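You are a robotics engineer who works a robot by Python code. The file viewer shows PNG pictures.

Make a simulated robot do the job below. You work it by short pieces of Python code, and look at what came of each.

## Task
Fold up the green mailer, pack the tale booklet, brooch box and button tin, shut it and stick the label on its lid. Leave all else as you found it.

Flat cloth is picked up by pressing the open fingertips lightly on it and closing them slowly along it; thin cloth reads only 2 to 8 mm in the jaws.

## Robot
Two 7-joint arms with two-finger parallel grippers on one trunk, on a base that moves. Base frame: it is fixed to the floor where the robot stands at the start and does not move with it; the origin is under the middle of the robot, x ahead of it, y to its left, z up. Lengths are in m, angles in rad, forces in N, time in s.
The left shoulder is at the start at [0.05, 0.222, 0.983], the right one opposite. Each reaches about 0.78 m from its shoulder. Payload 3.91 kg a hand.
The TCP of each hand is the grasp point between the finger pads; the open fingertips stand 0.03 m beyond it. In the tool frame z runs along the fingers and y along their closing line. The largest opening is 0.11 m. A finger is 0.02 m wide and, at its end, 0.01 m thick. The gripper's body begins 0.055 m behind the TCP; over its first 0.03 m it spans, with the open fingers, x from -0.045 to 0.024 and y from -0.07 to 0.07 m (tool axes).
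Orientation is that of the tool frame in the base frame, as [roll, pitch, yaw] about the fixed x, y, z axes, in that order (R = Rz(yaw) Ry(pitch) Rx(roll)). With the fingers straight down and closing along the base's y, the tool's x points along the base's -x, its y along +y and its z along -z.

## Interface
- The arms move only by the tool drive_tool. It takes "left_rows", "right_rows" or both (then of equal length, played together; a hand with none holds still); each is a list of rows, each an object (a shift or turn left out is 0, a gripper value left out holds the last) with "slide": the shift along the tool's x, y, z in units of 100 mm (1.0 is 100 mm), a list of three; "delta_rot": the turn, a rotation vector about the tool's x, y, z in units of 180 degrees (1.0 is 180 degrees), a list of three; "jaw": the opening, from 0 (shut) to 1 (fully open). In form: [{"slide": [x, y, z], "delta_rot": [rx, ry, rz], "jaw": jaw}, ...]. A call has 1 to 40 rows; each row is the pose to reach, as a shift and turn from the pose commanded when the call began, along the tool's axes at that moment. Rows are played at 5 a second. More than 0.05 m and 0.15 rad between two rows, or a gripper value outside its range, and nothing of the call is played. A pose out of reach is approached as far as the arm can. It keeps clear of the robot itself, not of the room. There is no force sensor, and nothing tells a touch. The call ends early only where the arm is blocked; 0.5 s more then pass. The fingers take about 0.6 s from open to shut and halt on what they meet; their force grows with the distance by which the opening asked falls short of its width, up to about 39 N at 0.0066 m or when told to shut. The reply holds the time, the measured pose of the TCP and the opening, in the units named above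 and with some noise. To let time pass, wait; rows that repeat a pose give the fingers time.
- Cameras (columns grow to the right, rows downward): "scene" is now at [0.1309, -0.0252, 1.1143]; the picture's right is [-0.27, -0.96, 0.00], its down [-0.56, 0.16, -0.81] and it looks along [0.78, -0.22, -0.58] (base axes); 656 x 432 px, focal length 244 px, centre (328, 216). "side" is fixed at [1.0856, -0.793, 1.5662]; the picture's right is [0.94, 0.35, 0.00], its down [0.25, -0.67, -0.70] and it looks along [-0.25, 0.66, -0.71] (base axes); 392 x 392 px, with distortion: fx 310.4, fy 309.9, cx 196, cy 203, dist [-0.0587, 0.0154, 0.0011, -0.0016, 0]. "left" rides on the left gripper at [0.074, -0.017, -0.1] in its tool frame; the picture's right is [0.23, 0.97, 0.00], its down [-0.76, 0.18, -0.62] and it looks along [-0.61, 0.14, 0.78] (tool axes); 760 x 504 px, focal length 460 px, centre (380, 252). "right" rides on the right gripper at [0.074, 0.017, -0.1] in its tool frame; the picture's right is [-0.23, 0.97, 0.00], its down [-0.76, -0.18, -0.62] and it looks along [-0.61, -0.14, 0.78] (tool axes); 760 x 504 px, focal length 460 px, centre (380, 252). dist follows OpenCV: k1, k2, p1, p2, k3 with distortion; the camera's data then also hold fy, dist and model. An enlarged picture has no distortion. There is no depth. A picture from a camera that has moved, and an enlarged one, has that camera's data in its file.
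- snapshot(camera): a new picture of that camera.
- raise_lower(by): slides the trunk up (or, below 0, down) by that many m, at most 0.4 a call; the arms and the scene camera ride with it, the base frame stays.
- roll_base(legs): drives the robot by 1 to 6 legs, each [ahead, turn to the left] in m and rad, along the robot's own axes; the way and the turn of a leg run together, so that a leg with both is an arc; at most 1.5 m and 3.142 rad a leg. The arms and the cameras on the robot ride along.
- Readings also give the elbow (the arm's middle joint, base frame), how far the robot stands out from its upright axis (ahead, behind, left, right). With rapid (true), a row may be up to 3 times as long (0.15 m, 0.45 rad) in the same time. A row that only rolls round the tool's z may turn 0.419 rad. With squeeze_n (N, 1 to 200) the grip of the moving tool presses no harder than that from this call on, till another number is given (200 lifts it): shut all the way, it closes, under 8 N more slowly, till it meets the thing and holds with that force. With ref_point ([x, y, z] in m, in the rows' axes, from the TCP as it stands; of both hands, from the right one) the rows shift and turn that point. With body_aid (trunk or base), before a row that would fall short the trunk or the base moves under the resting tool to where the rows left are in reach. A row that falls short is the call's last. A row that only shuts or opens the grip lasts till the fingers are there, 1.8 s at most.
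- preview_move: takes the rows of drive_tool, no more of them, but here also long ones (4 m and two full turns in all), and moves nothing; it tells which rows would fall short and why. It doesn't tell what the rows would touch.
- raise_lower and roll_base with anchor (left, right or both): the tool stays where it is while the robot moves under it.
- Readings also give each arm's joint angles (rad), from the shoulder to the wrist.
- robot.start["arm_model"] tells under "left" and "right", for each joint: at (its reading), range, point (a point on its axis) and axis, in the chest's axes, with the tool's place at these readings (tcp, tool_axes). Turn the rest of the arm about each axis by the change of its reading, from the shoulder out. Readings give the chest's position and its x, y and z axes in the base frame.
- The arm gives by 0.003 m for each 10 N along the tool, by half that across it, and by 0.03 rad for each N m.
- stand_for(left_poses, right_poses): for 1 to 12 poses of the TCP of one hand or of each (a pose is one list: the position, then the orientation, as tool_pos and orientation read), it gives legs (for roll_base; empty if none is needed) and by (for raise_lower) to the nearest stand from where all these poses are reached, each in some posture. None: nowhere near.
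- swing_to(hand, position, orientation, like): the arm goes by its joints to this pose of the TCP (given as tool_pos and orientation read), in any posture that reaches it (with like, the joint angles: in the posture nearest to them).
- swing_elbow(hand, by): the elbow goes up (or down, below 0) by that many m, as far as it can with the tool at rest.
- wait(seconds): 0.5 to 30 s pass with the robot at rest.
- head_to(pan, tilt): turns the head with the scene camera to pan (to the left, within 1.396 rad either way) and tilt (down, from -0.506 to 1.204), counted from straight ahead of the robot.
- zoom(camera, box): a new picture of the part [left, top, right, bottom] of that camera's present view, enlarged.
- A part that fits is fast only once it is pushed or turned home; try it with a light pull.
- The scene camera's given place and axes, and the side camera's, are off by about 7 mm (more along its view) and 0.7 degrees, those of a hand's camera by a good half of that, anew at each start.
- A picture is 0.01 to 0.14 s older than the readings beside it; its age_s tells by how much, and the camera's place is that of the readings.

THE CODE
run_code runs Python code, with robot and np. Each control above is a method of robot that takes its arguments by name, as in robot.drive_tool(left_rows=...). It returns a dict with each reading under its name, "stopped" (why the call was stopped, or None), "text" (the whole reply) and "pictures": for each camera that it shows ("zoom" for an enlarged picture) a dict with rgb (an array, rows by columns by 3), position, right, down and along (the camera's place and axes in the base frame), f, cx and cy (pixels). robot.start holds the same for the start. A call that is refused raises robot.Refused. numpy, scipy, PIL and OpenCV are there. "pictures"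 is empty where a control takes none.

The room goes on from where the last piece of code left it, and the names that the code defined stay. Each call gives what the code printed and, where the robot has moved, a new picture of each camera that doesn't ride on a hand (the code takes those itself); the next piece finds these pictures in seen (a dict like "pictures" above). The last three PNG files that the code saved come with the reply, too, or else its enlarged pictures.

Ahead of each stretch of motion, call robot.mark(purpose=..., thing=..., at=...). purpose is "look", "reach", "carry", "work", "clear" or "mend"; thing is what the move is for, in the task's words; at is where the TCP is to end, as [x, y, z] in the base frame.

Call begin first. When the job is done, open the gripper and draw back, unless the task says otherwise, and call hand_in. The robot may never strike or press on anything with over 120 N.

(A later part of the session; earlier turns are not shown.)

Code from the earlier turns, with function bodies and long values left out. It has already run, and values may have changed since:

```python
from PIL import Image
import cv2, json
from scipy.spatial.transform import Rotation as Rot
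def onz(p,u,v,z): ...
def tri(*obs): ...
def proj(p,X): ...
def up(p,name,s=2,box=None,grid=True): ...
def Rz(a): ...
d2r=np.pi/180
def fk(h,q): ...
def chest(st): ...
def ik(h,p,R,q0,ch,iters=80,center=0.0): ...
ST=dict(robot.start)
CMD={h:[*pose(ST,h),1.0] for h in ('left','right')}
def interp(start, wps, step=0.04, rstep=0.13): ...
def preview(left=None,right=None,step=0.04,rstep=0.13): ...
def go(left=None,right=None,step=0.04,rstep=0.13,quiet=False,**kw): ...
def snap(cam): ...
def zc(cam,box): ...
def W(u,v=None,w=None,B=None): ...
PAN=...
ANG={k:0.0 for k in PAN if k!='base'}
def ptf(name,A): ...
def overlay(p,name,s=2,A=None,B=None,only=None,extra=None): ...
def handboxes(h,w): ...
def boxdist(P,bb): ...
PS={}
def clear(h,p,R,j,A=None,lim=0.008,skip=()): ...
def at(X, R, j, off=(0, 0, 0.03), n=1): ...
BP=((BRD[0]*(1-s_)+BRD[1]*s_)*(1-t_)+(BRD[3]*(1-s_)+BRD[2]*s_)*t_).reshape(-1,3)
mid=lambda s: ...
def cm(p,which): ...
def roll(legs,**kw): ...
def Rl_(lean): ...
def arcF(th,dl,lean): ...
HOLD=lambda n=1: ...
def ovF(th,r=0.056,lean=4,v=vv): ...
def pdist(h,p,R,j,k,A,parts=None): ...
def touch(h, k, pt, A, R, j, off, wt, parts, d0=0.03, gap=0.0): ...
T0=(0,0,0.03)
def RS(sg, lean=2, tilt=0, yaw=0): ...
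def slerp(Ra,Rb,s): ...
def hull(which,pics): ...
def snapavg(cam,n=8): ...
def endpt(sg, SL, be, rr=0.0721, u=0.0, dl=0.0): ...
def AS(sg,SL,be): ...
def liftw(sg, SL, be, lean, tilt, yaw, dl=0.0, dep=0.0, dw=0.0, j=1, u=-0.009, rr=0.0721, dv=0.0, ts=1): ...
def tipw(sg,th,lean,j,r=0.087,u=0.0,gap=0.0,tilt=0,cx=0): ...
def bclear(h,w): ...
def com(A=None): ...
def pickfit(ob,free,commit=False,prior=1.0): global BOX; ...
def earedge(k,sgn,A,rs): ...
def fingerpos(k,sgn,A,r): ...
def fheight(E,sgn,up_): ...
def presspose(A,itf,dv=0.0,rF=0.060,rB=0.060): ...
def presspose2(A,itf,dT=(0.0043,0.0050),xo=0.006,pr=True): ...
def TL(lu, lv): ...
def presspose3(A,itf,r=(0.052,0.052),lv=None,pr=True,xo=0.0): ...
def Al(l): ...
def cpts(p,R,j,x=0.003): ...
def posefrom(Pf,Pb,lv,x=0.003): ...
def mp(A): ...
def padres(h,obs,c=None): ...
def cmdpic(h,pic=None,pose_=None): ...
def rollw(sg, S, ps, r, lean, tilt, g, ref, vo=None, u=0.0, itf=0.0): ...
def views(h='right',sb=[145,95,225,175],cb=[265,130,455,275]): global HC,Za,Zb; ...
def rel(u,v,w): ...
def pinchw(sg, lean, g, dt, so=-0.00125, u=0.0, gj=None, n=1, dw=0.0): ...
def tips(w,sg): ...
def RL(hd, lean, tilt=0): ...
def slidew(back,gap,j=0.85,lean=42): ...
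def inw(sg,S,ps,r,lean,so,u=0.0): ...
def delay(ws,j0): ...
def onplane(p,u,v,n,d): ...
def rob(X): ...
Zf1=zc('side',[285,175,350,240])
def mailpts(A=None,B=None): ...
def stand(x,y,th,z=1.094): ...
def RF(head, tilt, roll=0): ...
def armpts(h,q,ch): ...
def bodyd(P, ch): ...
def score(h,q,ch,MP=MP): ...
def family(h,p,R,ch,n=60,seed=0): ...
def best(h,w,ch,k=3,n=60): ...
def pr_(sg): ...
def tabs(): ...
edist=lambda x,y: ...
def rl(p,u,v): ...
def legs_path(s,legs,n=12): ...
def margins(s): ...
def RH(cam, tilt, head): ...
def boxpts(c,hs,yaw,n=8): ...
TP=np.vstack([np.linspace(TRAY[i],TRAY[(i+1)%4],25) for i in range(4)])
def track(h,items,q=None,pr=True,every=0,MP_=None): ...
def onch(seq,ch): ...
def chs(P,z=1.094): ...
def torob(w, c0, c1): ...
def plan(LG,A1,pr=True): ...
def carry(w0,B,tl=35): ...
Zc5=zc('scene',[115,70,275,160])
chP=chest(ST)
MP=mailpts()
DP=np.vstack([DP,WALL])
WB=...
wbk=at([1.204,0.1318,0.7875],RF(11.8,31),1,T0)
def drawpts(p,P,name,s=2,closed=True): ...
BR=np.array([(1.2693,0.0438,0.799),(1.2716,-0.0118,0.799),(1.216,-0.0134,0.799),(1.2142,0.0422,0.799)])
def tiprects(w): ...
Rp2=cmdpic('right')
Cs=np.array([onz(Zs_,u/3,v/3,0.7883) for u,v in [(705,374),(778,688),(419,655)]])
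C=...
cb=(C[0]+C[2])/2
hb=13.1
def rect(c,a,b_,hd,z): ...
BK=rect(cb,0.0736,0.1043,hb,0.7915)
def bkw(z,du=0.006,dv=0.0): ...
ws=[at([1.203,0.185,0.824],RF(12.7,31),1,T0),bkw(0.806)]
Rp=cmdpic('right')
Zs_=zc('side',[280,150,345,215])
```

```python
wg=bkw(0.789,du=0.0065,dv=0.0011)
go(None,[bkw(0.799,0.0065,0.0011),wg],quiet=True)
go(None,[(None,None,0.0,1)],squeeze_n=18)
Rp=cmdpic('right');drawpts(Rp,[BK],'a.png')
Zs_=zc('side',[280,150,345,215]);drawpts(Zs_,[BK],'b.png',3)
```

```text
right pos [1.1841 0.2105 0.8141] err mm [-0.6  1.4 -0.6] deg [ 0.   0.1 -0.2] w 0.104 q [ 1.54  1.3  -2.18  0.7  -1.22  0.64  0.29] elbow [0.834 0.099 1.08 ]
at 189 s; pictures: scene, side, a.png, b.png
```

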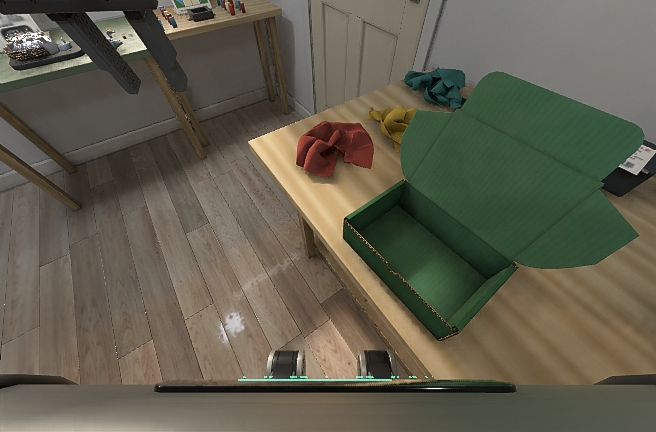

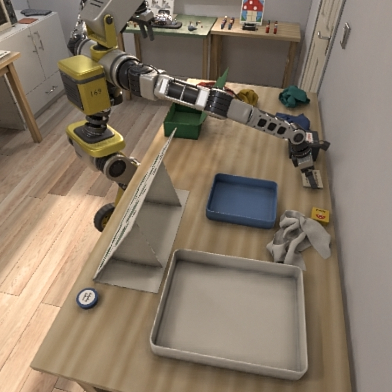

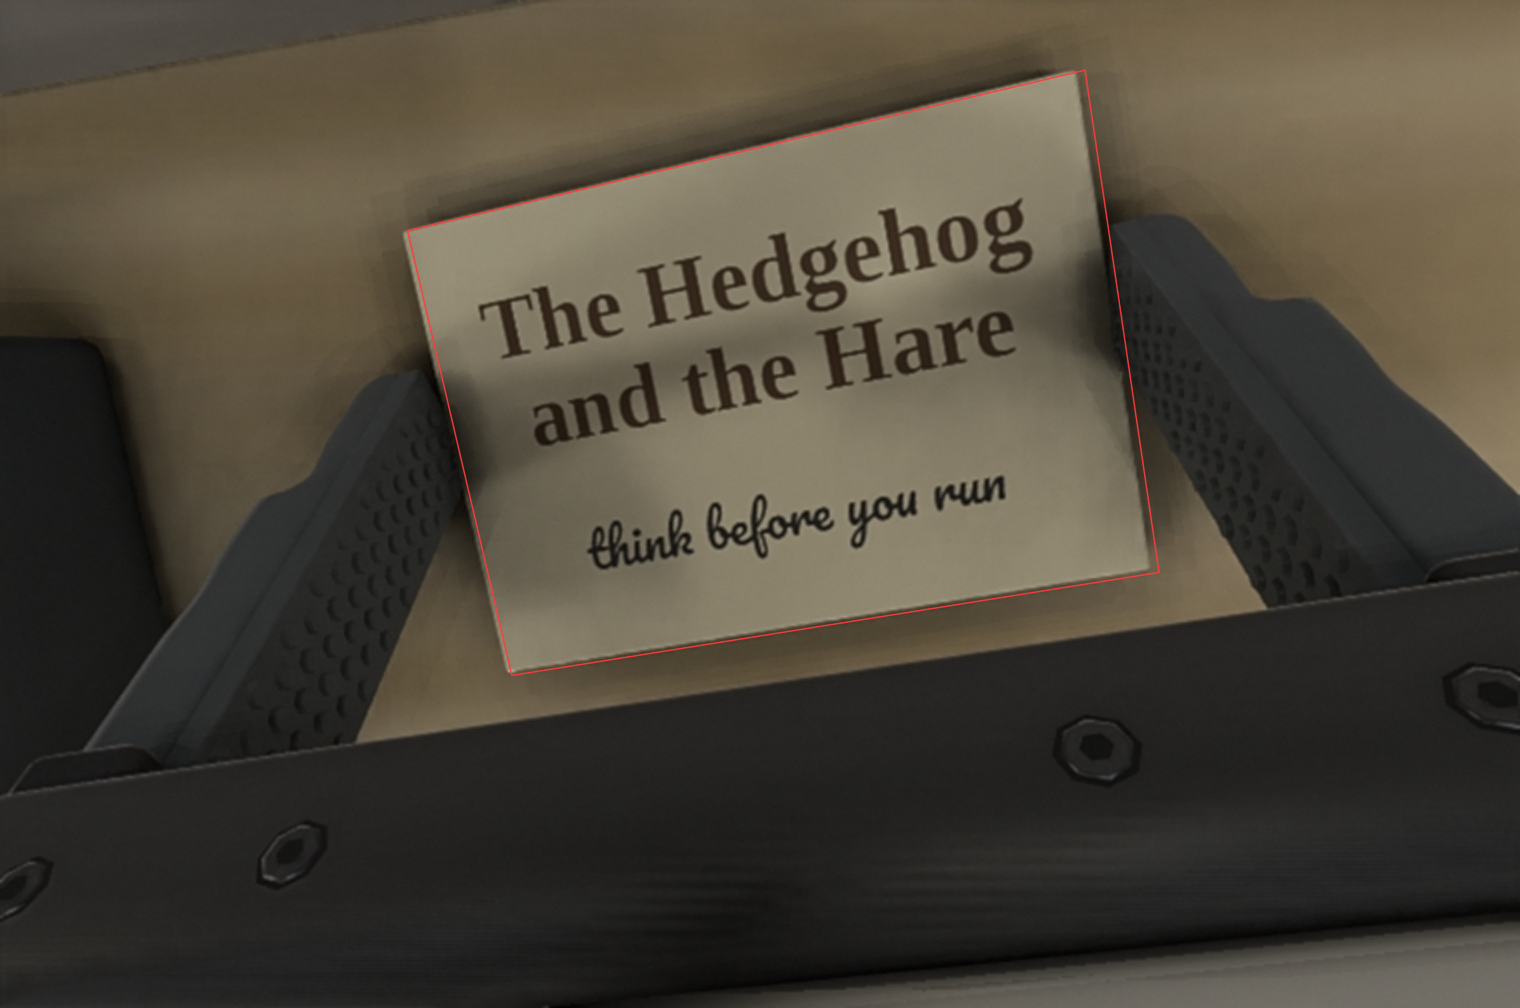

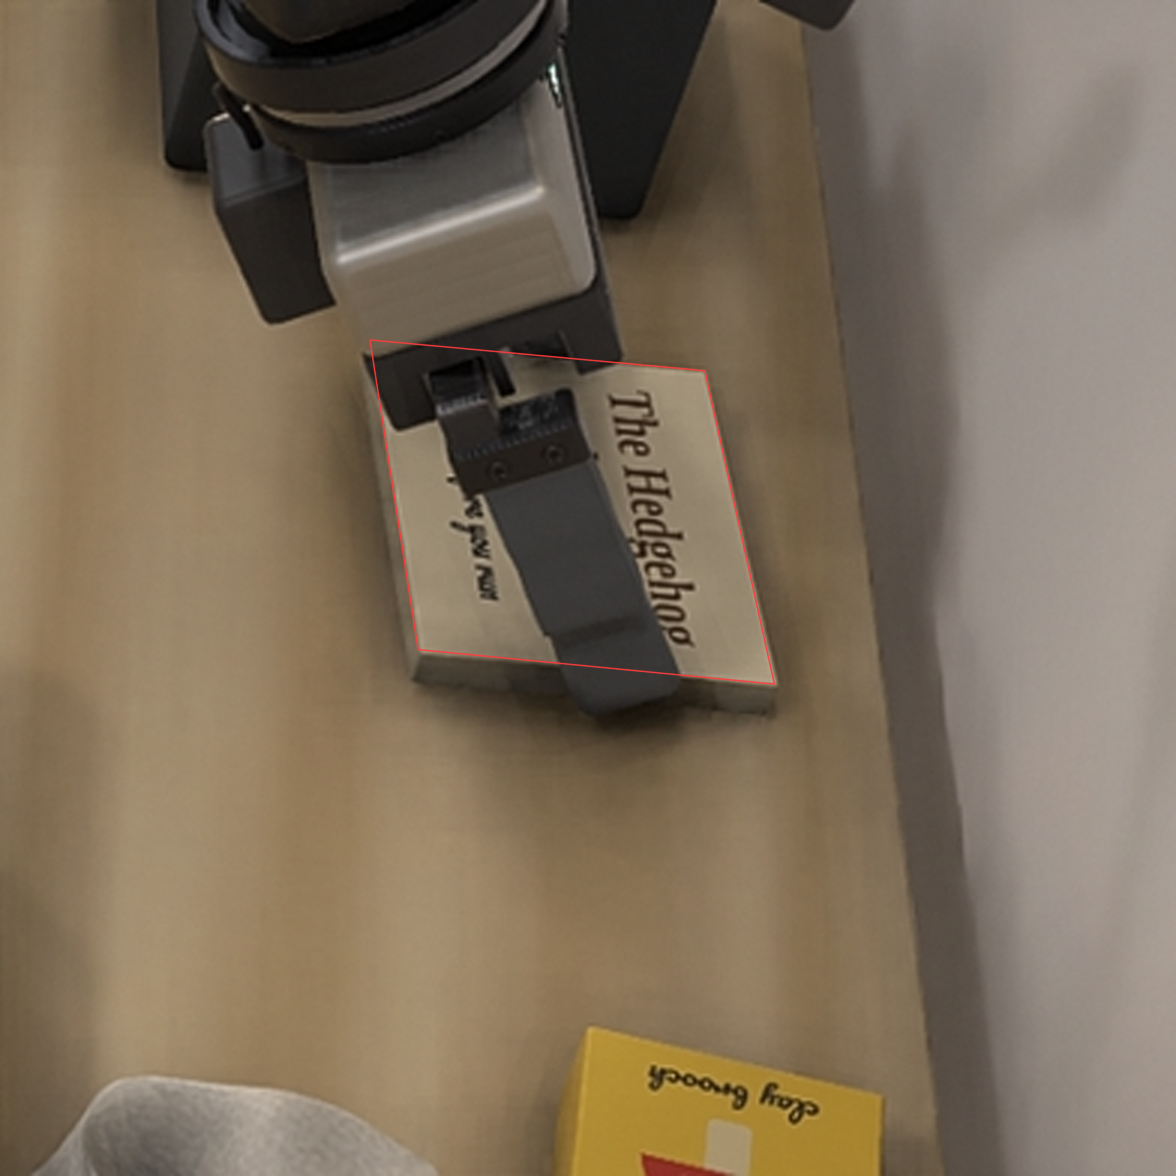

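```python
def ikf(h,p,R,q0,ch,q3):
    cp,cR=ch;p=cR.T@(p-cp);R=cR.T@R;q=np.array(q0,float);q[2]=q3
    for _ in range(60):
        x,Rc,P,A=fk(h,q);e=np.r_[p-x,0.25*Rot.from_matrix(R@Rc.T).as_rotvec()]
        if np.linalg.norm(e)<2e-4: break
        J=np.vstack([np.cross(A,x-P).T,0.25*A.T]);J[:,2]=0;dq=J.T@np.linalg.solve(J@J.T+1e-5*np.eye(6),e);q=q+dq*min(1,0.25/(np.abs(dq).max()+1e-9))
    return q,np.linalg.norm(e)
def trackf(h,seq,q3,ch=None,every=0,q=None):
    ch=ch or chest(ST);q=np.array(ST[h+'_joint angles']) if q is None else q;o=[]
    for i,s in enumerate(seq):
        q,e=ikf(h,s[0],s[1],q,ch,q3);sc=score(h,q,ch,MP);o.append((-e,)+sc[:4])
        if every and i%every==every-1: print('   ',i,q.round(2),'elbow',sc[4].round(2),np.round(o[-1],3))
    print('q3',q3,'ik %.4f board %.3f mailer %.3f body %.3f lim %.2f'%tuple(np.array(o).min(0)),q.round(2),sc[4].round(2));return q
def loadclear(seq,Pl):
    from scipy.spatial import cKDTree
    t1=cKDTree(np.vstack([W(PS[k]@ptf(k,ANG)[0].T+ptf(k,ANG)[1]) for k in PAN if k!='base']));t2=cKDTree(np.vstack([BP,TP,DP]))
    print('load-mailer',[round(float(t1.query(Pl@s[1].T+s[0])[0].min()),3) for s in seq],'load-things',min(round(float(t2.query(Pl@s[1].T+s[0])[0].min()),3) for s in seq))
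PL=(boxpts([cb[0],cb[1],0.7873],(0.037,0.052,0.0042),hb)-CMD['right'][0])@CMD['right'][1]
tl=31
cw=[(CMD['right'][0]+[-0.002,0,0.03],CMD['right'][1],0,1),at([1.185,0.25,0.91],RF(16,tl),0,T0),at([1.08,0.39,1.03],RF(22,tl),0,T0),at(W(0.29,0.03,0.29),RF(22,tl),0,T0),at(W(0.16,0.03,0.295),RF(20,tl),0,T0),at(W(0.085,0.03,0.245),RF(17,tl),0,T0),at(W(0.045,0.03,0.15),RF(14,tl),0,T0),at(W(0.035,0.03,0.075),RF(13,tl),0,T0),at(W(0.036,0.03,0.0075),RF(12.5,tl),0,T0)]
sq=interp(CMD['right'],cw,0.05,0.13);sq=[(s[0],s[1],0.95) for s in sq]
track('right',onch(sq,chP));loadclear(sq,PL)
for q3_ in (-2.2,-2.0,-1.8): trackf('right',sq,q3_,every=4 if q3_==-2.0 else 0)
print(clear('right',cw[-1][0],cw[-1][1],1,lim=0.012))
preview(None,cw,0.05,0.13);
```

```text
right 25 rows: ik -0.0002 arm-board 0.072 arm-mailer 0.060 body 0.098 lim 0.17 hand-mailer 0.003 hand-things 0.038 dq -0.20 
    q [ 1.8   0.34 -2.26  2.21 -1.96  1.46  2.83] elbow [0.738 0.351 1.149]
load-mailer [0.411, 0.392, 0.371, 0.34, 0.313, 0.287, 0.266, 0.248, 0.211, 0.174, 0.137, 0.102, 0.069, 0.037, 0.034, 0.035, 0.019, 0.041, 0.039, 0.036, 0.034, 0.021, 0.008, 0.008, 0.007] load-things 0.039
q3 -2.2 ik -0.0001 board 0.072 mailer 0.042 body 0.094 lim 0.20 [ 1.75  0.38 -2.2   2.21 -1.99  1.53  2.8 ] [0.75 0.34 1.13]
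    3 [ 1.99  1.4  -2.    1.04 -1.75  1.11  0.49] elbow [0.83 0.07 1.12] [-0.     0.072  0.168  0.312  0.566]
    7 [ 2.18  1.22 -2.    1.24 -1.78  1.37  0.72] elbow [0.83 0.11 1.16] [-0.     0.112  0.169  0.297  0.566]
    11 [ 2.29  1.06 -2.    1.67 -1.73  1.58  1.24] elbow [0.82 0.14 1.2 ] [-0.     0.142  0.151  0.26   0.423]
    15 [ 2.45  0.83 -2.    2.02 -1.48  1.7   1.79] elbow [0.79 0.17 1.25] [-0.     0.174  0.191  0.171  0.305]
    19 [ 2.24  0.57 -2.    2.29 -1.52  1.61  2.43] elbow [0.76 0.26 1.25] [-0.     0.197  0.158  0.103  0.225]
    23 [ 1.68  0.48 -2.    2.26 -1.98  1.71  2.71] elbow [0.77 0.32 1.12] [-0.     0.198  0.024  0.108  0.253]
q3 -2.0 ik -0.0002 board 0.068 mailer -0.010 body 0.098 lim 0.20 [ 1.54  0.49 -2.    2.21 -2.1   1.73  2.7 ] [0.77 0.32 1.08]
q3 -1.8 ik -0.0001 board 0.065 mailer -0.031 body 0.098 lim 0.12 [ 1.34  0.55 -1.8   2.21 -2.22  1.88  2.59] [0.78 0.3  1.03]
[('base', 'tip+', 2.4), ('base', 'tip-', 2.1), ('eFL', 'fin-', 11.8), ('eBL', 'fin-', 10.9), ('brL', 'fin-', 8.1), ('brL', 'rail', 8.9), ('IL', 'fin-', 7.6), ('IL', 'rail', 8.9)]
25 rows: every row is in reach
at 189 s; pictures: scene, side
```

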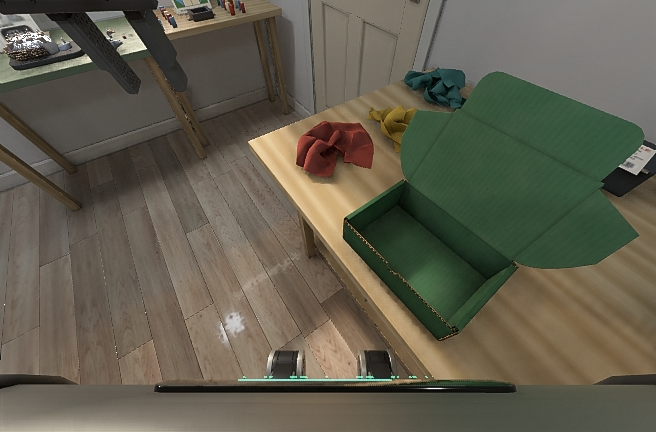

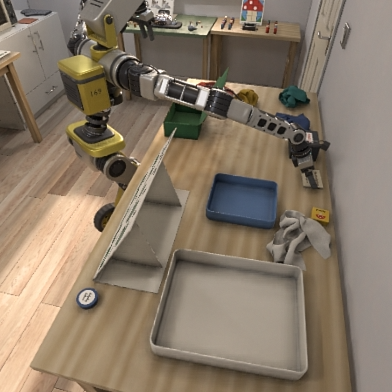

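```python
cw[3]=at(W(0.29,0.03,0.295),RF(22,tl),0,T0);cw[4]=at(W(0.16,0.03,0.303),RF(20,tl),0,T0);cw[5]=at(W(0.08,0.03,0.255),RF(17,tl),0,T0)
robot.mark(purpose='carry',thing='tale booklet',at=cw[-1][0].tolist())
go(None,cw[:7],step=0.05,rstep=0.13)
print(score('right',np.array(ST['right_joint angles']),chest(ST)),ST['chest position'])
sq=interp(CMD['right'],cw[7:],0.04,0.13);track('right',onch(sq,chest(ST)));trackf('right',sq,ST['right_joint angles'][2])
Rp=cmdpic('right');overlay(Rp,'a.png',2,extra=None)
overlay(zc('scene',[320,130,560,350]),'b.png',2)
```

```text
right pos [0.6153 0.4328 0.9585] err mm [-1.6  2.2 -0.2] deg [ 0.2 -0.2 -0. ] w 0.104 q [ 2.12  0.51 -1.99  2.3  -1.6   1.62  2.56] elbow [0.76  0.287 1.225]
(np.float64(0.19918359510345957), np.float64(0.12038367188544366), np.float64(0.0989079289708533), np.float64(0.21327000000000007), array([0.7592, 0.2863, 1.2277])) [0.318, 0.188, 1.0948]
right 4 rows: ik -0.0000 arm-board 0.200 arm-mailer 0.054 body 0.104 lim 0.18 hand-mailer 0.004 hand-things 0.140 dq -0.10 
    q [ 1.79  0.35 -2.24  2.21 -1.97  1.49  2.82] elbow [0.742 0.348 1.143]
q3 -1.988 ik -0.0000 board 0.196 mailer -0.012 body 0.106 lim 0.20 [ 1.53  0.49 -1.99  2.21 -2.11  1.74  2.69] [0.77 0.32 1.08]
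at 194 s; pictures: scene, side, a.png, b.png
```

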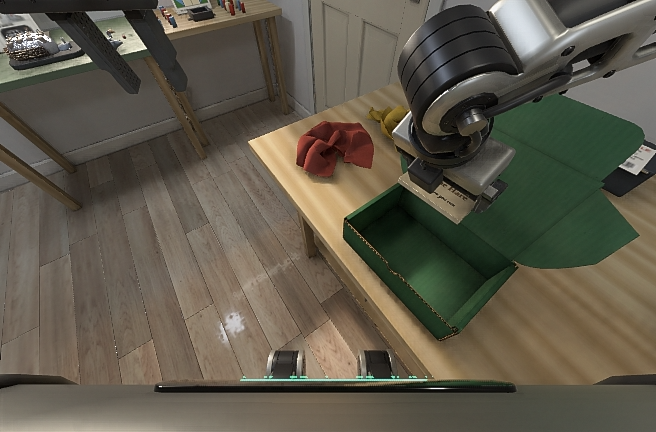

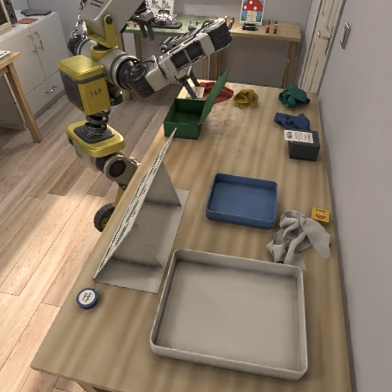

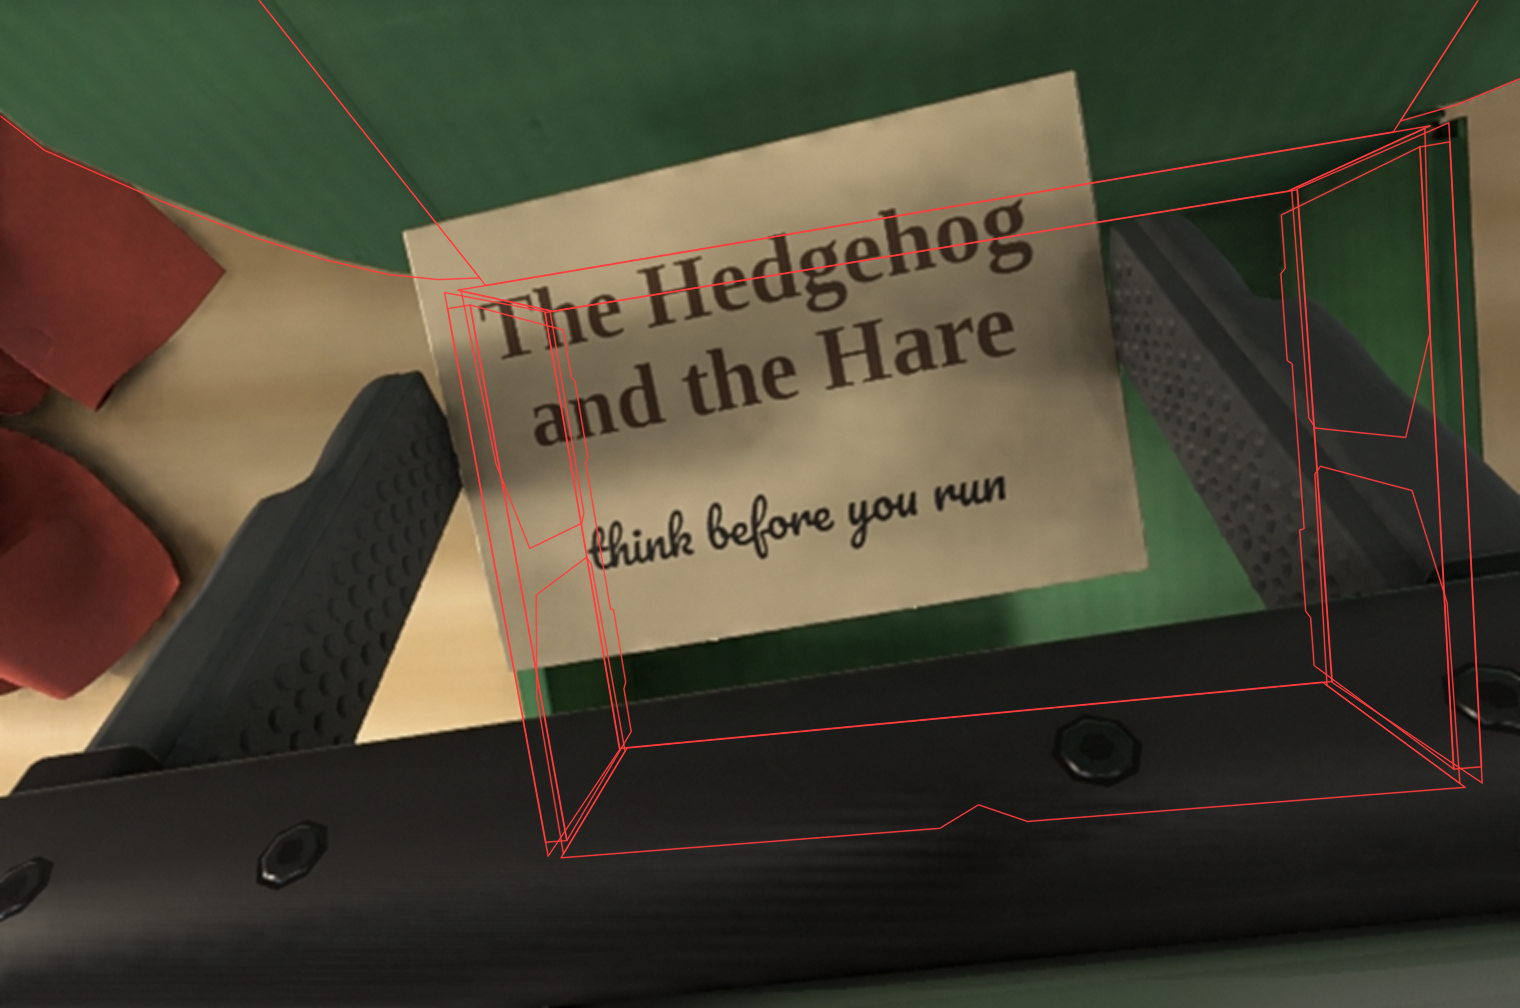

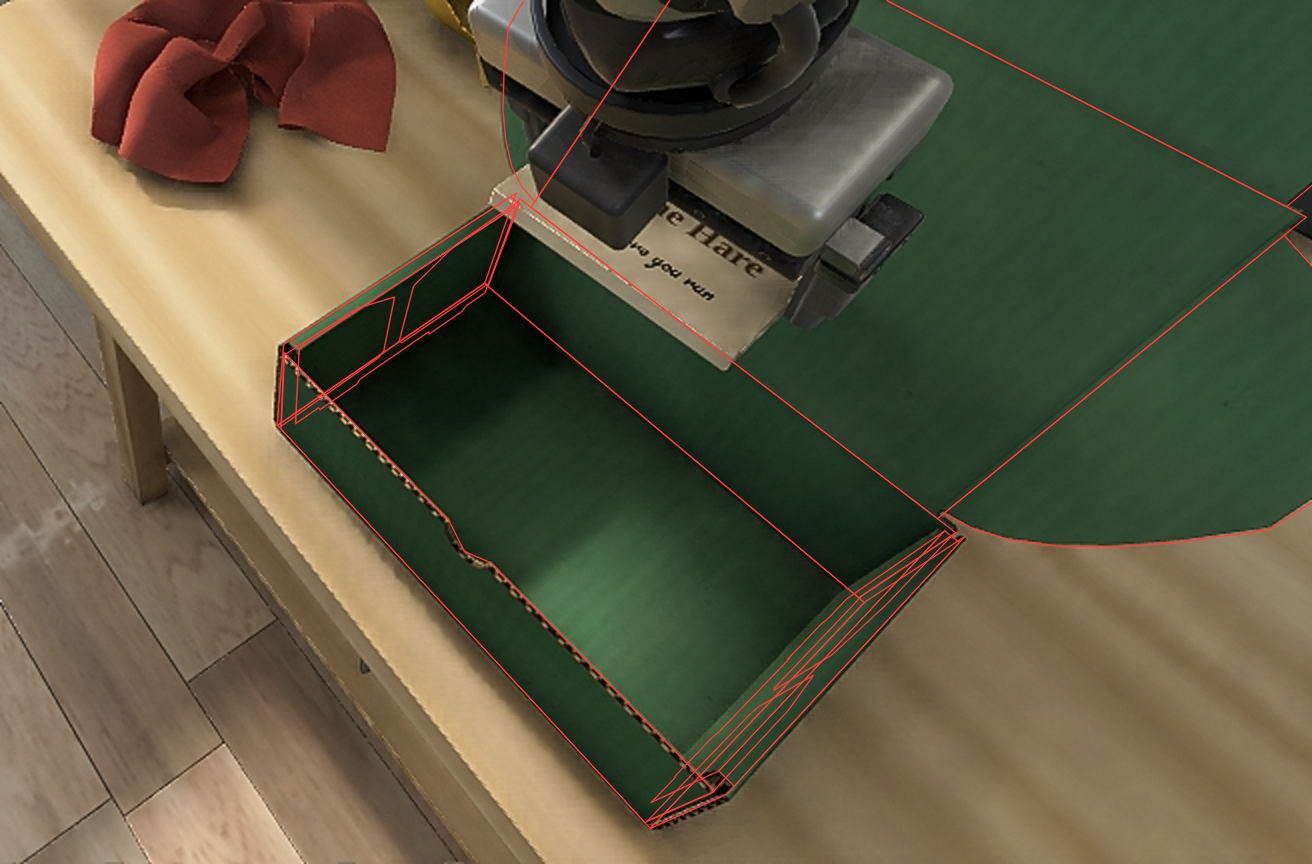

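```python
go(None,[at(W(0.036,0.028,0.085),RF(13,tl),0,T0),at(W(0.035,0.028,0.05),RF(12.5,tl),0,T0)],step=0.04)
q=np.array(ST['right_joint angles']);print(score('right',q,chest(ST)))
wpl=at(W(0.036,0.028,0.0068),RF(12.5,tl),0,T0);ws=[at(W(0.036,0.028,0.016),RF(12.5,tl),0,T0),wpl]
sq=interp(CMD['right'],ws,0.04,0.13);qq=trackf('right',sq,q[2]);m=score('right',qq,chest(ST))[1]
if m>0.012:
    go(None,ws)
Rp=cmdpic('right');overlay(Rp,'a.png',2,extra=None)
up(zc('side',[140,40,260,160]),'b.png',2)
```

```text
right pos [0.6093 0.4288 0.8557] err mm [ 2.   1.7 -3. ] deg [-0.  -0.2  0.2] w 0.104 q [ 1.87  0.4  -2.17  2.27 -1.87  1.53  2.77] elbow [0.749 0.332 1.17 ]
(np.float64(0.19930197203024141), np.float64(0.0731323436518668), np.float64(0.10725797660811058), np.float64(0.23597), array([0.749 , 0.3335, 1.1682]))
q3 -2.166 ik -0.0000 board 0.199 mailer 0.031 body 0.107 lim 0.22 [ 1.71  0.4  -2.17  2.22 -2.02  1.57  2.79] [0.75 0.34 1.12]
right pos [0.6085 0.4282 0.8169] err mm [0.2 0.9 1.4] deg [ 0.2 -0.3  0.2] w 0.104 q [ 1.7   0.41 -2.15  2.22 -2.02  1.59  2.78] elbow [0.755 0.337 1.118]
at 195 s; pictures: scene, side, a.png, b.png
```

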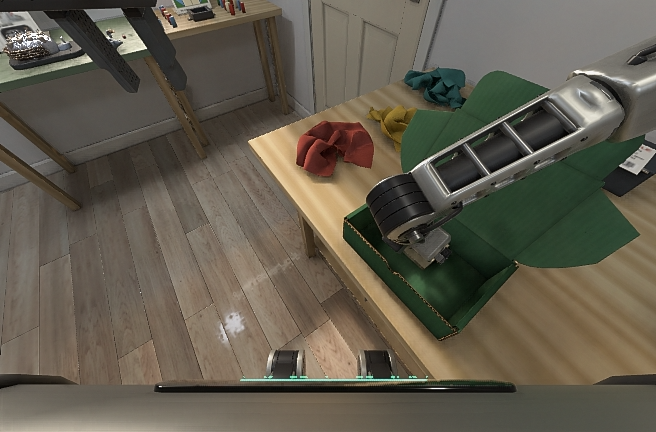

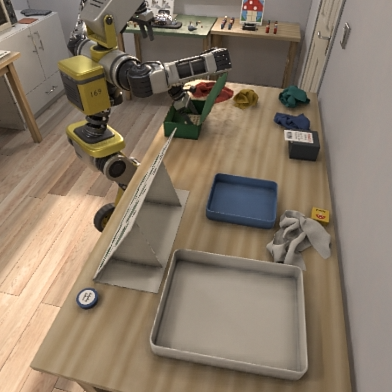

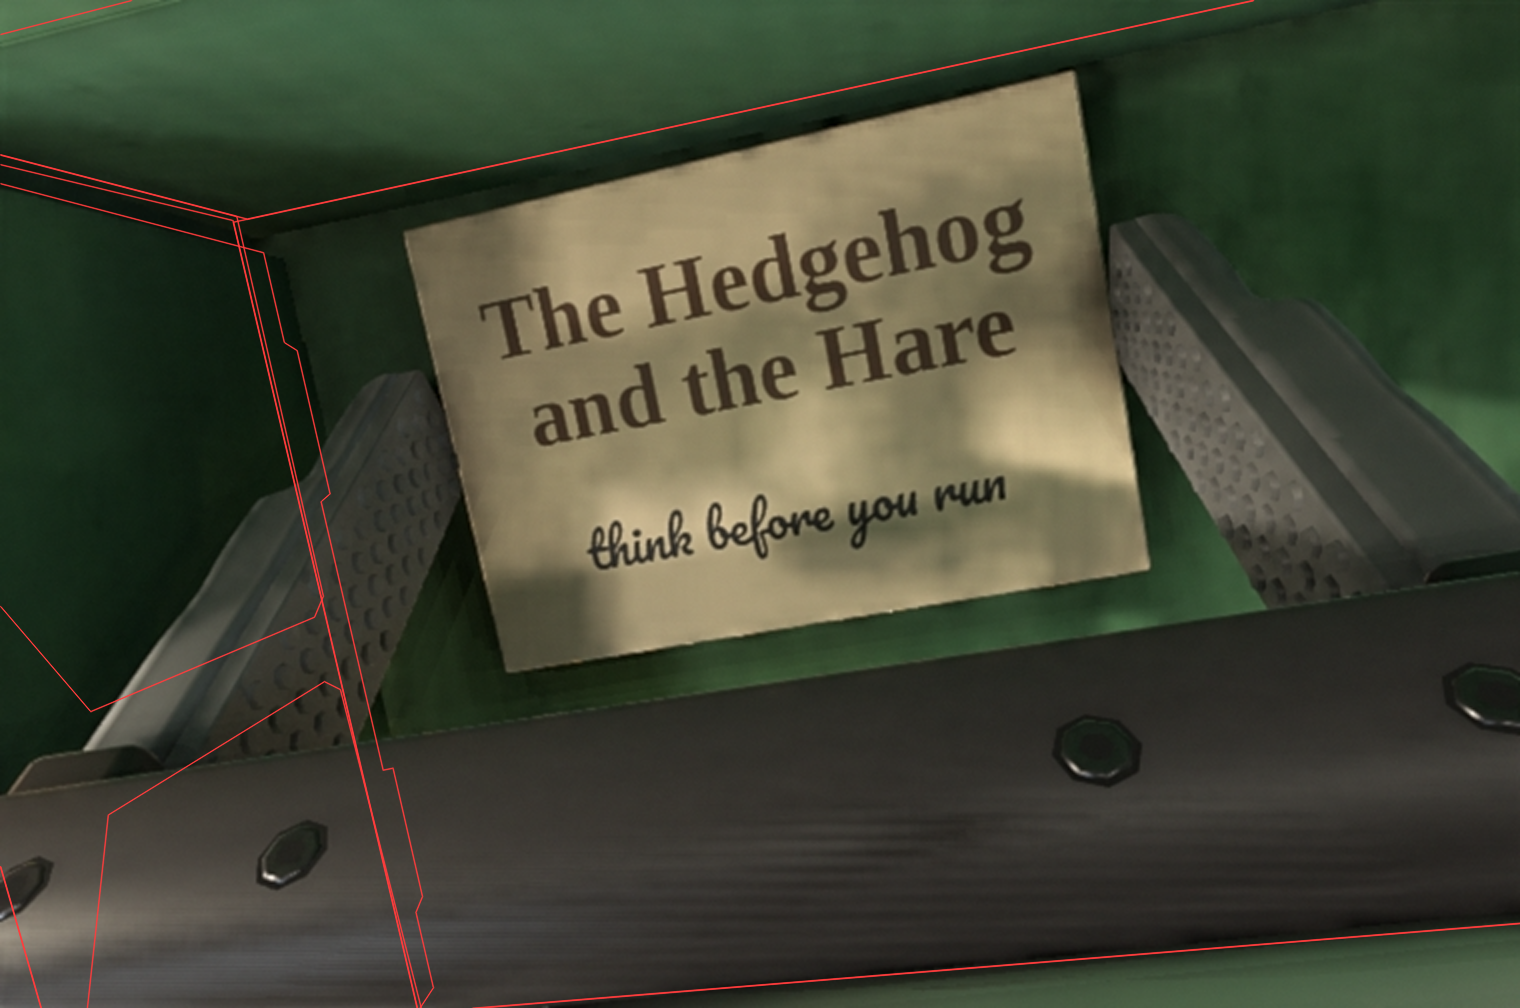

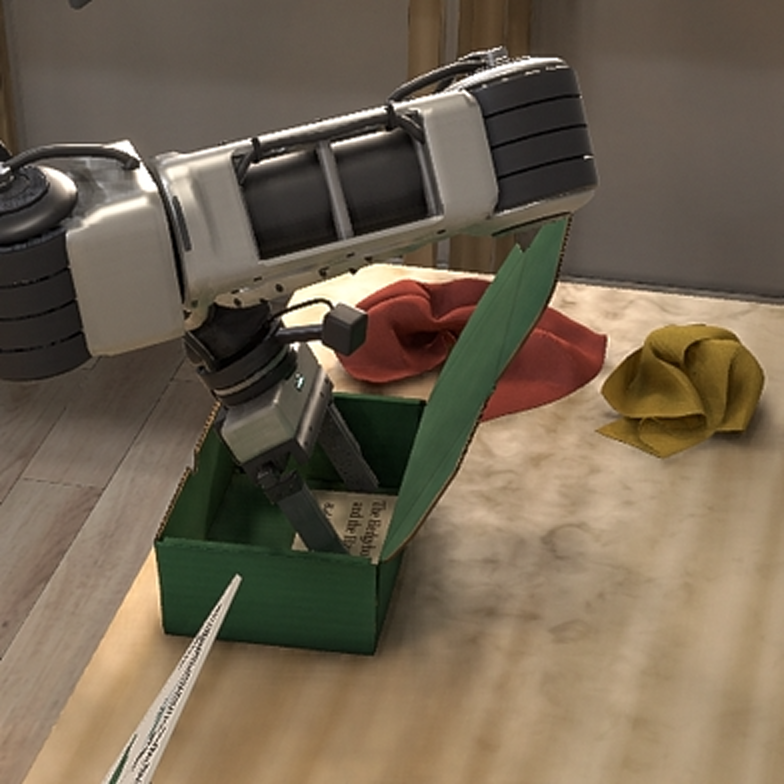

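```python
def brw(z,x=1.240,y=0.015,hd=-5,tl=42,j=0.76): return at([x,y,z],RF(hd,tl),j,T0)
wb=[at(W(0.035,0.028,0.04),RF(12.5,tl),1,T0),at(W(0.04,0.028,0.14),RF(14,tl),1,T0),at(W(0.075,0.03,0.245),RF(17,tl),0.9,T0),at(W(0.16,0.03,0.293),RF(20,tl),0.8,T0),at(W(0.29,0.03,0.285),RF(22,tl),0.76,T0),at([1.09,0.39,1.03],RF(20,32),0.76,T0),at([1.205,0.22,0.93],RF(10,35),0.76,T0),at([1.24,0.07,0.865],RF(-1,38),0.76,T0),brw(0.835,1.244,0.022,-5,40)]
sq=interp([CMD['right'][0],CMD['right'][1],1],wb+[brw(0.791)],0.05,0.13)
track('right',onch(sq,chest(ST)))
for q3_ in (-2.2,-1.9,-1.5): trackf('right',sq,q3_,every=0)
qq=trackf('right',sq[:-8],-2.1);trackf('right',sq[-8:],-2.1,every=1,q=qq);trackf('right',sq[-8:],-1.6,q=qq)
preview(None,wb+[brw(0.791)],0.05,0.13);
```

```text
right 29 rows: ik -0.0002 arm-board 0.041 arm-mailer 0.047 body 0.095 lim 0.17 hand-mailer 0.011 hand-things 0.036 dq -0.37 
    q [ 1.16  1.41 -2.17  0.43 -0.67  0.42  0.06] elbow [0.825 0.056 1.057]
q3 -2.2 ik -0.0002 board 0.042 mailer 0.080 body 0.090 lim 0.19 [ 1.18  1.4  -2.2   0.43 -0.65  0.42  0.05] [0.83 0.06 1.06]
q3 -1.9 ik -0.0002 board 0.040 mailer -0.001 body 0.095 lim 0.19 [ 1.01  1.42 -1.9   0.43 -0.83  0.44  0.1 ] [0.82 0.05 1.05]
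q3 -1.5 ik -0.0001 board 0.038 mailer -0.029 body 0.095 lim -0.11 [ 0.78  1.42 -1.5   0.43 -1.05  0.47  0.15] [0.82 0.05 1.05]
q3 -2.1 ik -0.0001 board 0.068 mailer 0.049 body 0.093 lim 0.19 [ 2.11  1.42 -2.1   1.02 -1.81  1.09  0.56] [0.83 0.06 1.12]
    0 [ 2.04  1.42 -2.1   0.9  -1.74  1.    0.48] elbow [0.83 0.06 1.11] [-0.     0.066  0.169  0.314  0.466]
    1 [ 2.01  1.47 -2.1   0.87 -1.75  0.95  0.46] elbow [0.82 0.05 1.1 ] [-0.     0.054  0.171  0.317  0.466]
    2 [ 1.96  1.51 -2.1   0.82 -1.71  0.89  0.44] elbow [0.82 0.04 1.1 ] [-0.     0.045  0.173  0.318  0.466]
    3 [ 1.87  1.52 -2.1   0.74 -1.63  0.81  0.39] elbow [0.82 0.03 1.09] [-0.     0.041  0.173  0.319  0.466]
    4 [ 1.73  1.5  -2.1   0.6  -1.44  0.73  0.3 ] elbow [0.82 0.04 1.09] [-0.     0.044  0.17   0.318  0.466]
    5 [ 1.6   1.5  -2.1   0.55 -1.3   0.65  0.26] elbow [0.82 0.04 1.08] [-0.     0.043  0.168  0.318  0.466]
    6 [ 1.42  1.47 -2.1   0.46 -1.07  0.58  0.18] elbow [0.82 0.05 1.08] [-0.     0.045  0.162  0.316  0.424]
    7 [ 1.12  1.41 -2.1   0.43 -0.71  0.42  0.07] elbow [0.82 0.06 1.06] [-0.     0.048  0.151  0.313  0.391]
q3 -2.1 ik -0.0002 board 0.041 mailer 0.151 body 0.313 lim 0.39 [ 1.12  1.41 -2.1   0.43 -0.71  0.42  0.07] [0.82 0.06 1.06]
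q3 -1.6 ik -0.0002 board 0.039 mailer 0.153 body 0.314 lim 0.39 [ 0.84  1.42 -1.6   0.43 -0.99  0.46  0.14] [0.82 0.05 1.05]
29 rows: every row is in reach
at 195 s; pictures: scene, side
```

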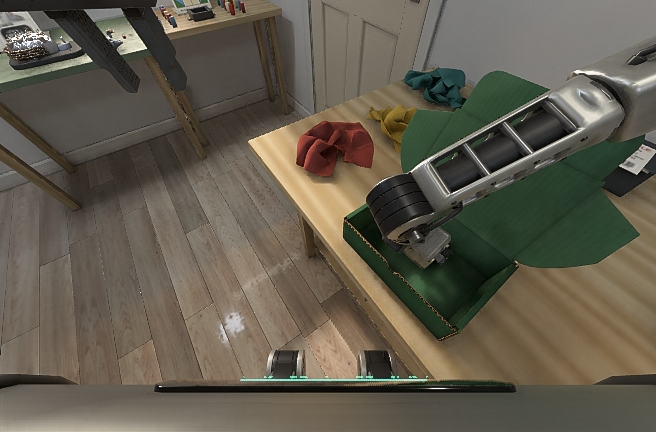

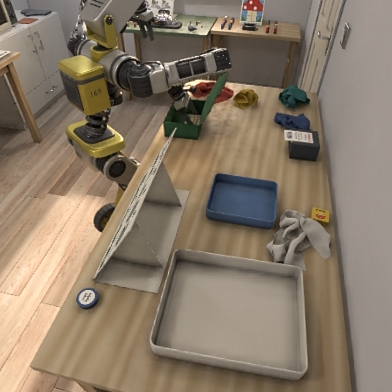

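```python
robot.mark(purpose='clear',thing='tale booklet',at=wb[1][0].tolist())
go(None,[(None,None,1.0,1)]+wb[:2],step=0.05,quiet=True,squeeze_n=200)
Zbk=zc('scene',[320,130,560,350])
robot.mark(purpose='reach',thing='brooch box',at=brw(0.791)[0].tolist())
go(None,wb[2:8],step=0.05)
print(score('right',np.array(ST['right_joint angles']),chest(ST)),ST['chest position'])
Rp=cmdpic('right');BR3=BR+[0,0,0.003];drawpts(Rp,[BR3]+tiprects(brw(0.791)),'a.png');Rb1=Rp
up(zc('side',[160,100,400,270]),'b.png',2);overlay(zc('scene',[320,130,560,350]),'c.png',1)
```

```text
right pos [1.2212 0.0691 0.8889] err mm [-0.3 -1.2  0.3] deg [-0.1  0.   0.1] w 0.0843 q [ 1.69  1.51 -2.06  0.61 -1.44  0.73  0.29] elbow [0.824 0.038 1.089]
(np.float64(0.04342881824889362), np.float64(0.09574540467564102), np.float64(0.31808111084802343), np.float64(0.50963), array([0.8223, 0.0386, 1.0894])) [0.3188, 0.1888, 1.0942]
Traceback (most recent call last):
  File "code195", line 8, in <module>
    up(zc('side',[160,100,400,270]),'b.png',2);overlay(zc('scene',[320,130,560,350]),'c.png',1)
       ~~^^^^^^^^^^^^^^^^^^^^^^^^^^
  File "code13", line 78, in zc
    def zc(cam,box): return cor(zm(cam,box),cam)
                                ~~^^^^^^^^^
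  File "code5", line 26, in zm
    return robot.zoom(camera=cam,box=box)['pictures']['zoom']
           ~~~~~~~~~~^^^^^^^^^^^^^^^^^^^^
Refused: 400 is not a number from 0 to 392
at 203 s; pictures: scene, side, a.png
```

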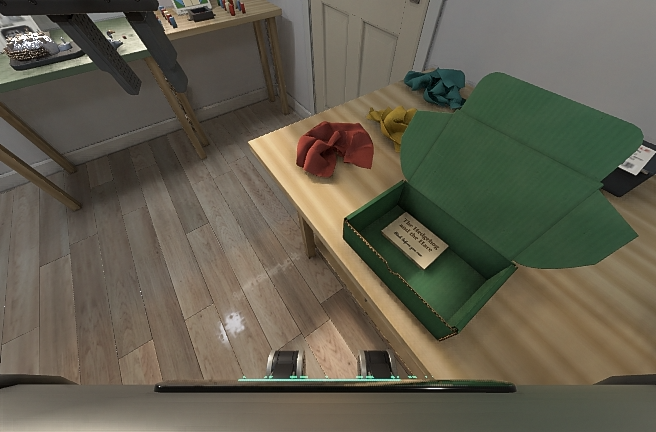

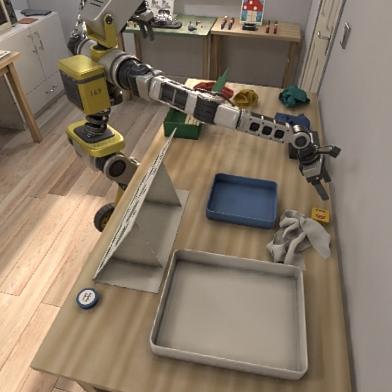

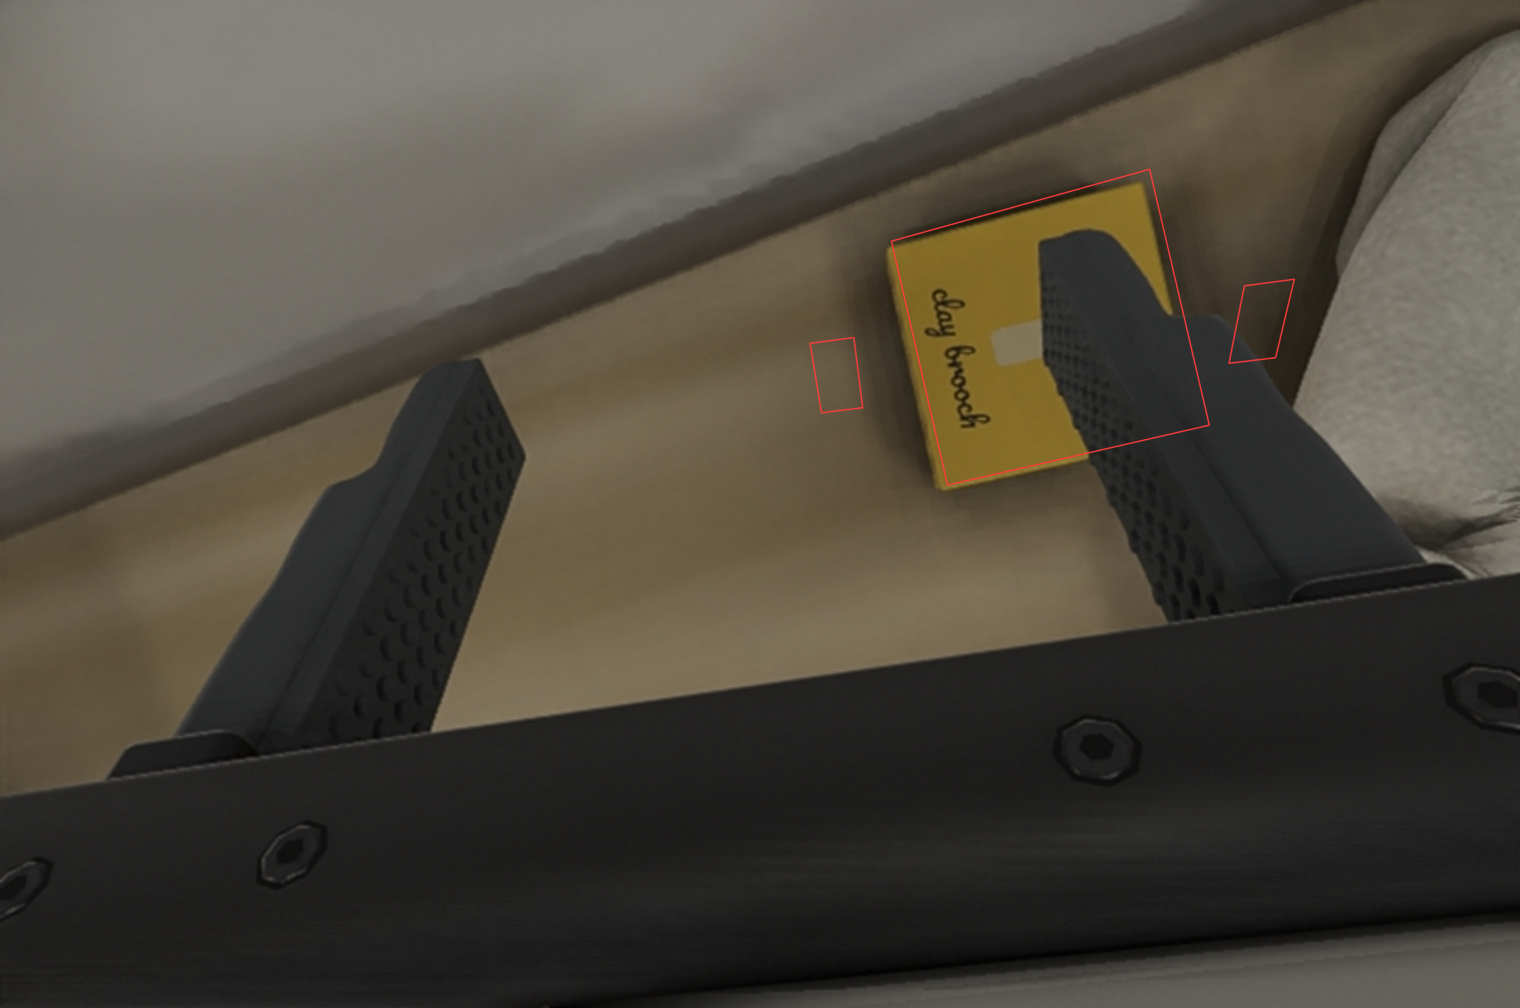

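```python
for u,v in [(1380,130),(1337,270),(1295,400)]: print([onz(Rp,u/2,v/2,z).round(3)[:2].tolist() for z in (0.80,0.82,0.835)])
print('fold',tri((Rp,1420/2,530/2),(Zf1,365/3,810/3),(Zc5,722/2,283/2)))
print('tip',tri((Zf1,350/3,740/3),(Zc5,675/2,330/2)))
for z in (0.799,0.802):
    C=np.array([onz(Rp,u/2,v/2,z) for u,v in [(892,248),(1143,183),(945,488)]]);print(z,C.round(4).tolist(),(C[1]+C[2])/2,np.linalg.norm(C[0]-C[1]),np.linalg.norm(C[0]-C[2]))
CL=np.array([(1.245,-0.052,0.825),(1.23,-0.043,0.828),(1.212,-0.037,0.826),(1.195,-0.04,0.835),(1.19,-0.025,0.818),(1.165,-0.015,0.822),(1.145,-0.002,0.818),(1.14,-0.03,0.832),(1.18,-0.05,0.845),(1.2,-0.06,0.848)])
for hd_,j_,z_ in ((-5,0.76,0.791),(-5,0.66,0.791),(-8,0.66,0.793),(-10,0.66,0.793)):
    w=brw(z_,hd=hd_,j=j_,x=1.243);Q=(CL-w[0])@w[1];print(hd_,j_,sorted((round(float(boxdist(Q,bb).min()),4),k) for k,bb in handboxes('right',j_*0.11).items())[:3],ik('right',w[0],w[1],np.array([1.12,1.41,-2.1,0.43,-0.71,0.42,0.07]),chest(ST))[0].round(2))
up(zc('side',[160,60,380,280]),'b.png',2)
```

```text
[[1.269, -0.058], [1.264, -0.047], [1.26, -0.039]]
[[1.242, -0.045], [1.24, -0.035], [1.238, -0.028]]
[[1.218, -0.032], [1.217, -0.024], [1.217, -0.017]]
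fold (array([ 1.1922, -0.0438,  0.8176]), [0.0041, 0.0035, 0.0019])
tip (array([ 1.1913, -0.0218,  0.8101]), [0.0005, 0.0005])
0.799 [[1.2684, 0.0437, 0.799], [1.2697, -0.011, 0.799], [1.2135, 0.0426, 0.799]] [1.2416 0.0158 0.799 ] 0.05472128540394248 0.05492102291753334
0.802 [[1.2677, 0.0439, 0.802], [1.269, -0.01, 0.802], [1.2136, 0.0428, 0.802]] [1.2413 0.0164 0.802 ] 0.053934683144007636 0.05413154949003684
-5 0.76 [(-0.0033, 'fin+'), (0.0099, 'block'), (0.0106, 'rail')] [ 1.06  1.38 -2.07  0.36 -0.63  0.45  0.01]
-5 0.66 [(0.0022, 'fin+'), (0.0099, 'block'), (0.0106, 'rail')] [ 1.06  1.38 -2.07  0.36 -0.63  0.45  0.01]
-8 0.66 [(0.0035, 'fin+'), (0.014, 'block'), (0.0154, 'rail')] [ 1.14  1.38 -2.14  0.38 -0.75  0.44  0.17]
-10 0.66 [(0.0043, 'fin+'), (0.0162, 'block'), (0.0169, 'tip+')] [ 1.16  1.37 -2.18  0.39 -0.81  0.45  0.26]
at 203 s; pictures: b.png
```

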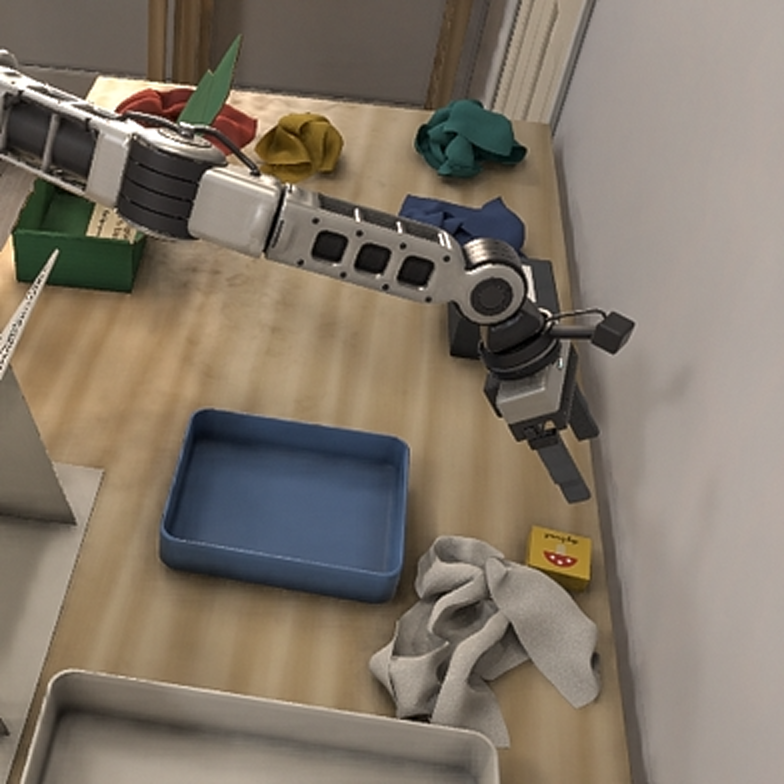

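```python
jb=0.072/0.11
wg=brw(0.792,1.2425,0.019,-6.5,42,jb)
ws=[brw(0.835,1.245,0.026,-6,40.5,jb),brw(0.812,1.2435,0.019,-6.5,42,jb)]
go(None,ws,step=0.035)
print(score('right',np.array(ST['right_joint angles']),chest(ST)),ST['chest position'])
Rp=cmdpic('right');drawpts(Rp,[BR]+tiprects(wg),'a.png')
up(zc('side',[270,165,350,245]),'b.png',2)
```

```text
right pos [1.2212 0.0233 0.8324] err mm [-2.4  2.  -1.9] deg [ 0.2  0.  -0. ] w 0.0717 q [ 1.3   1.45 -2.14  0.49 -0.99  0.46  0.26] elbow [0.824 0.051 1.071]
(np.float64(0.0457758834501765), np.float64(0.07842224499487585), np.float64(0.31541213057226775), np.float64(0.42063000000000006), array([0.8246, 0.0493, 1.0696])) [0.3187, 0.1887, 1.0942]
at 204 s; pictures: scene, side, a.png, b.png
```

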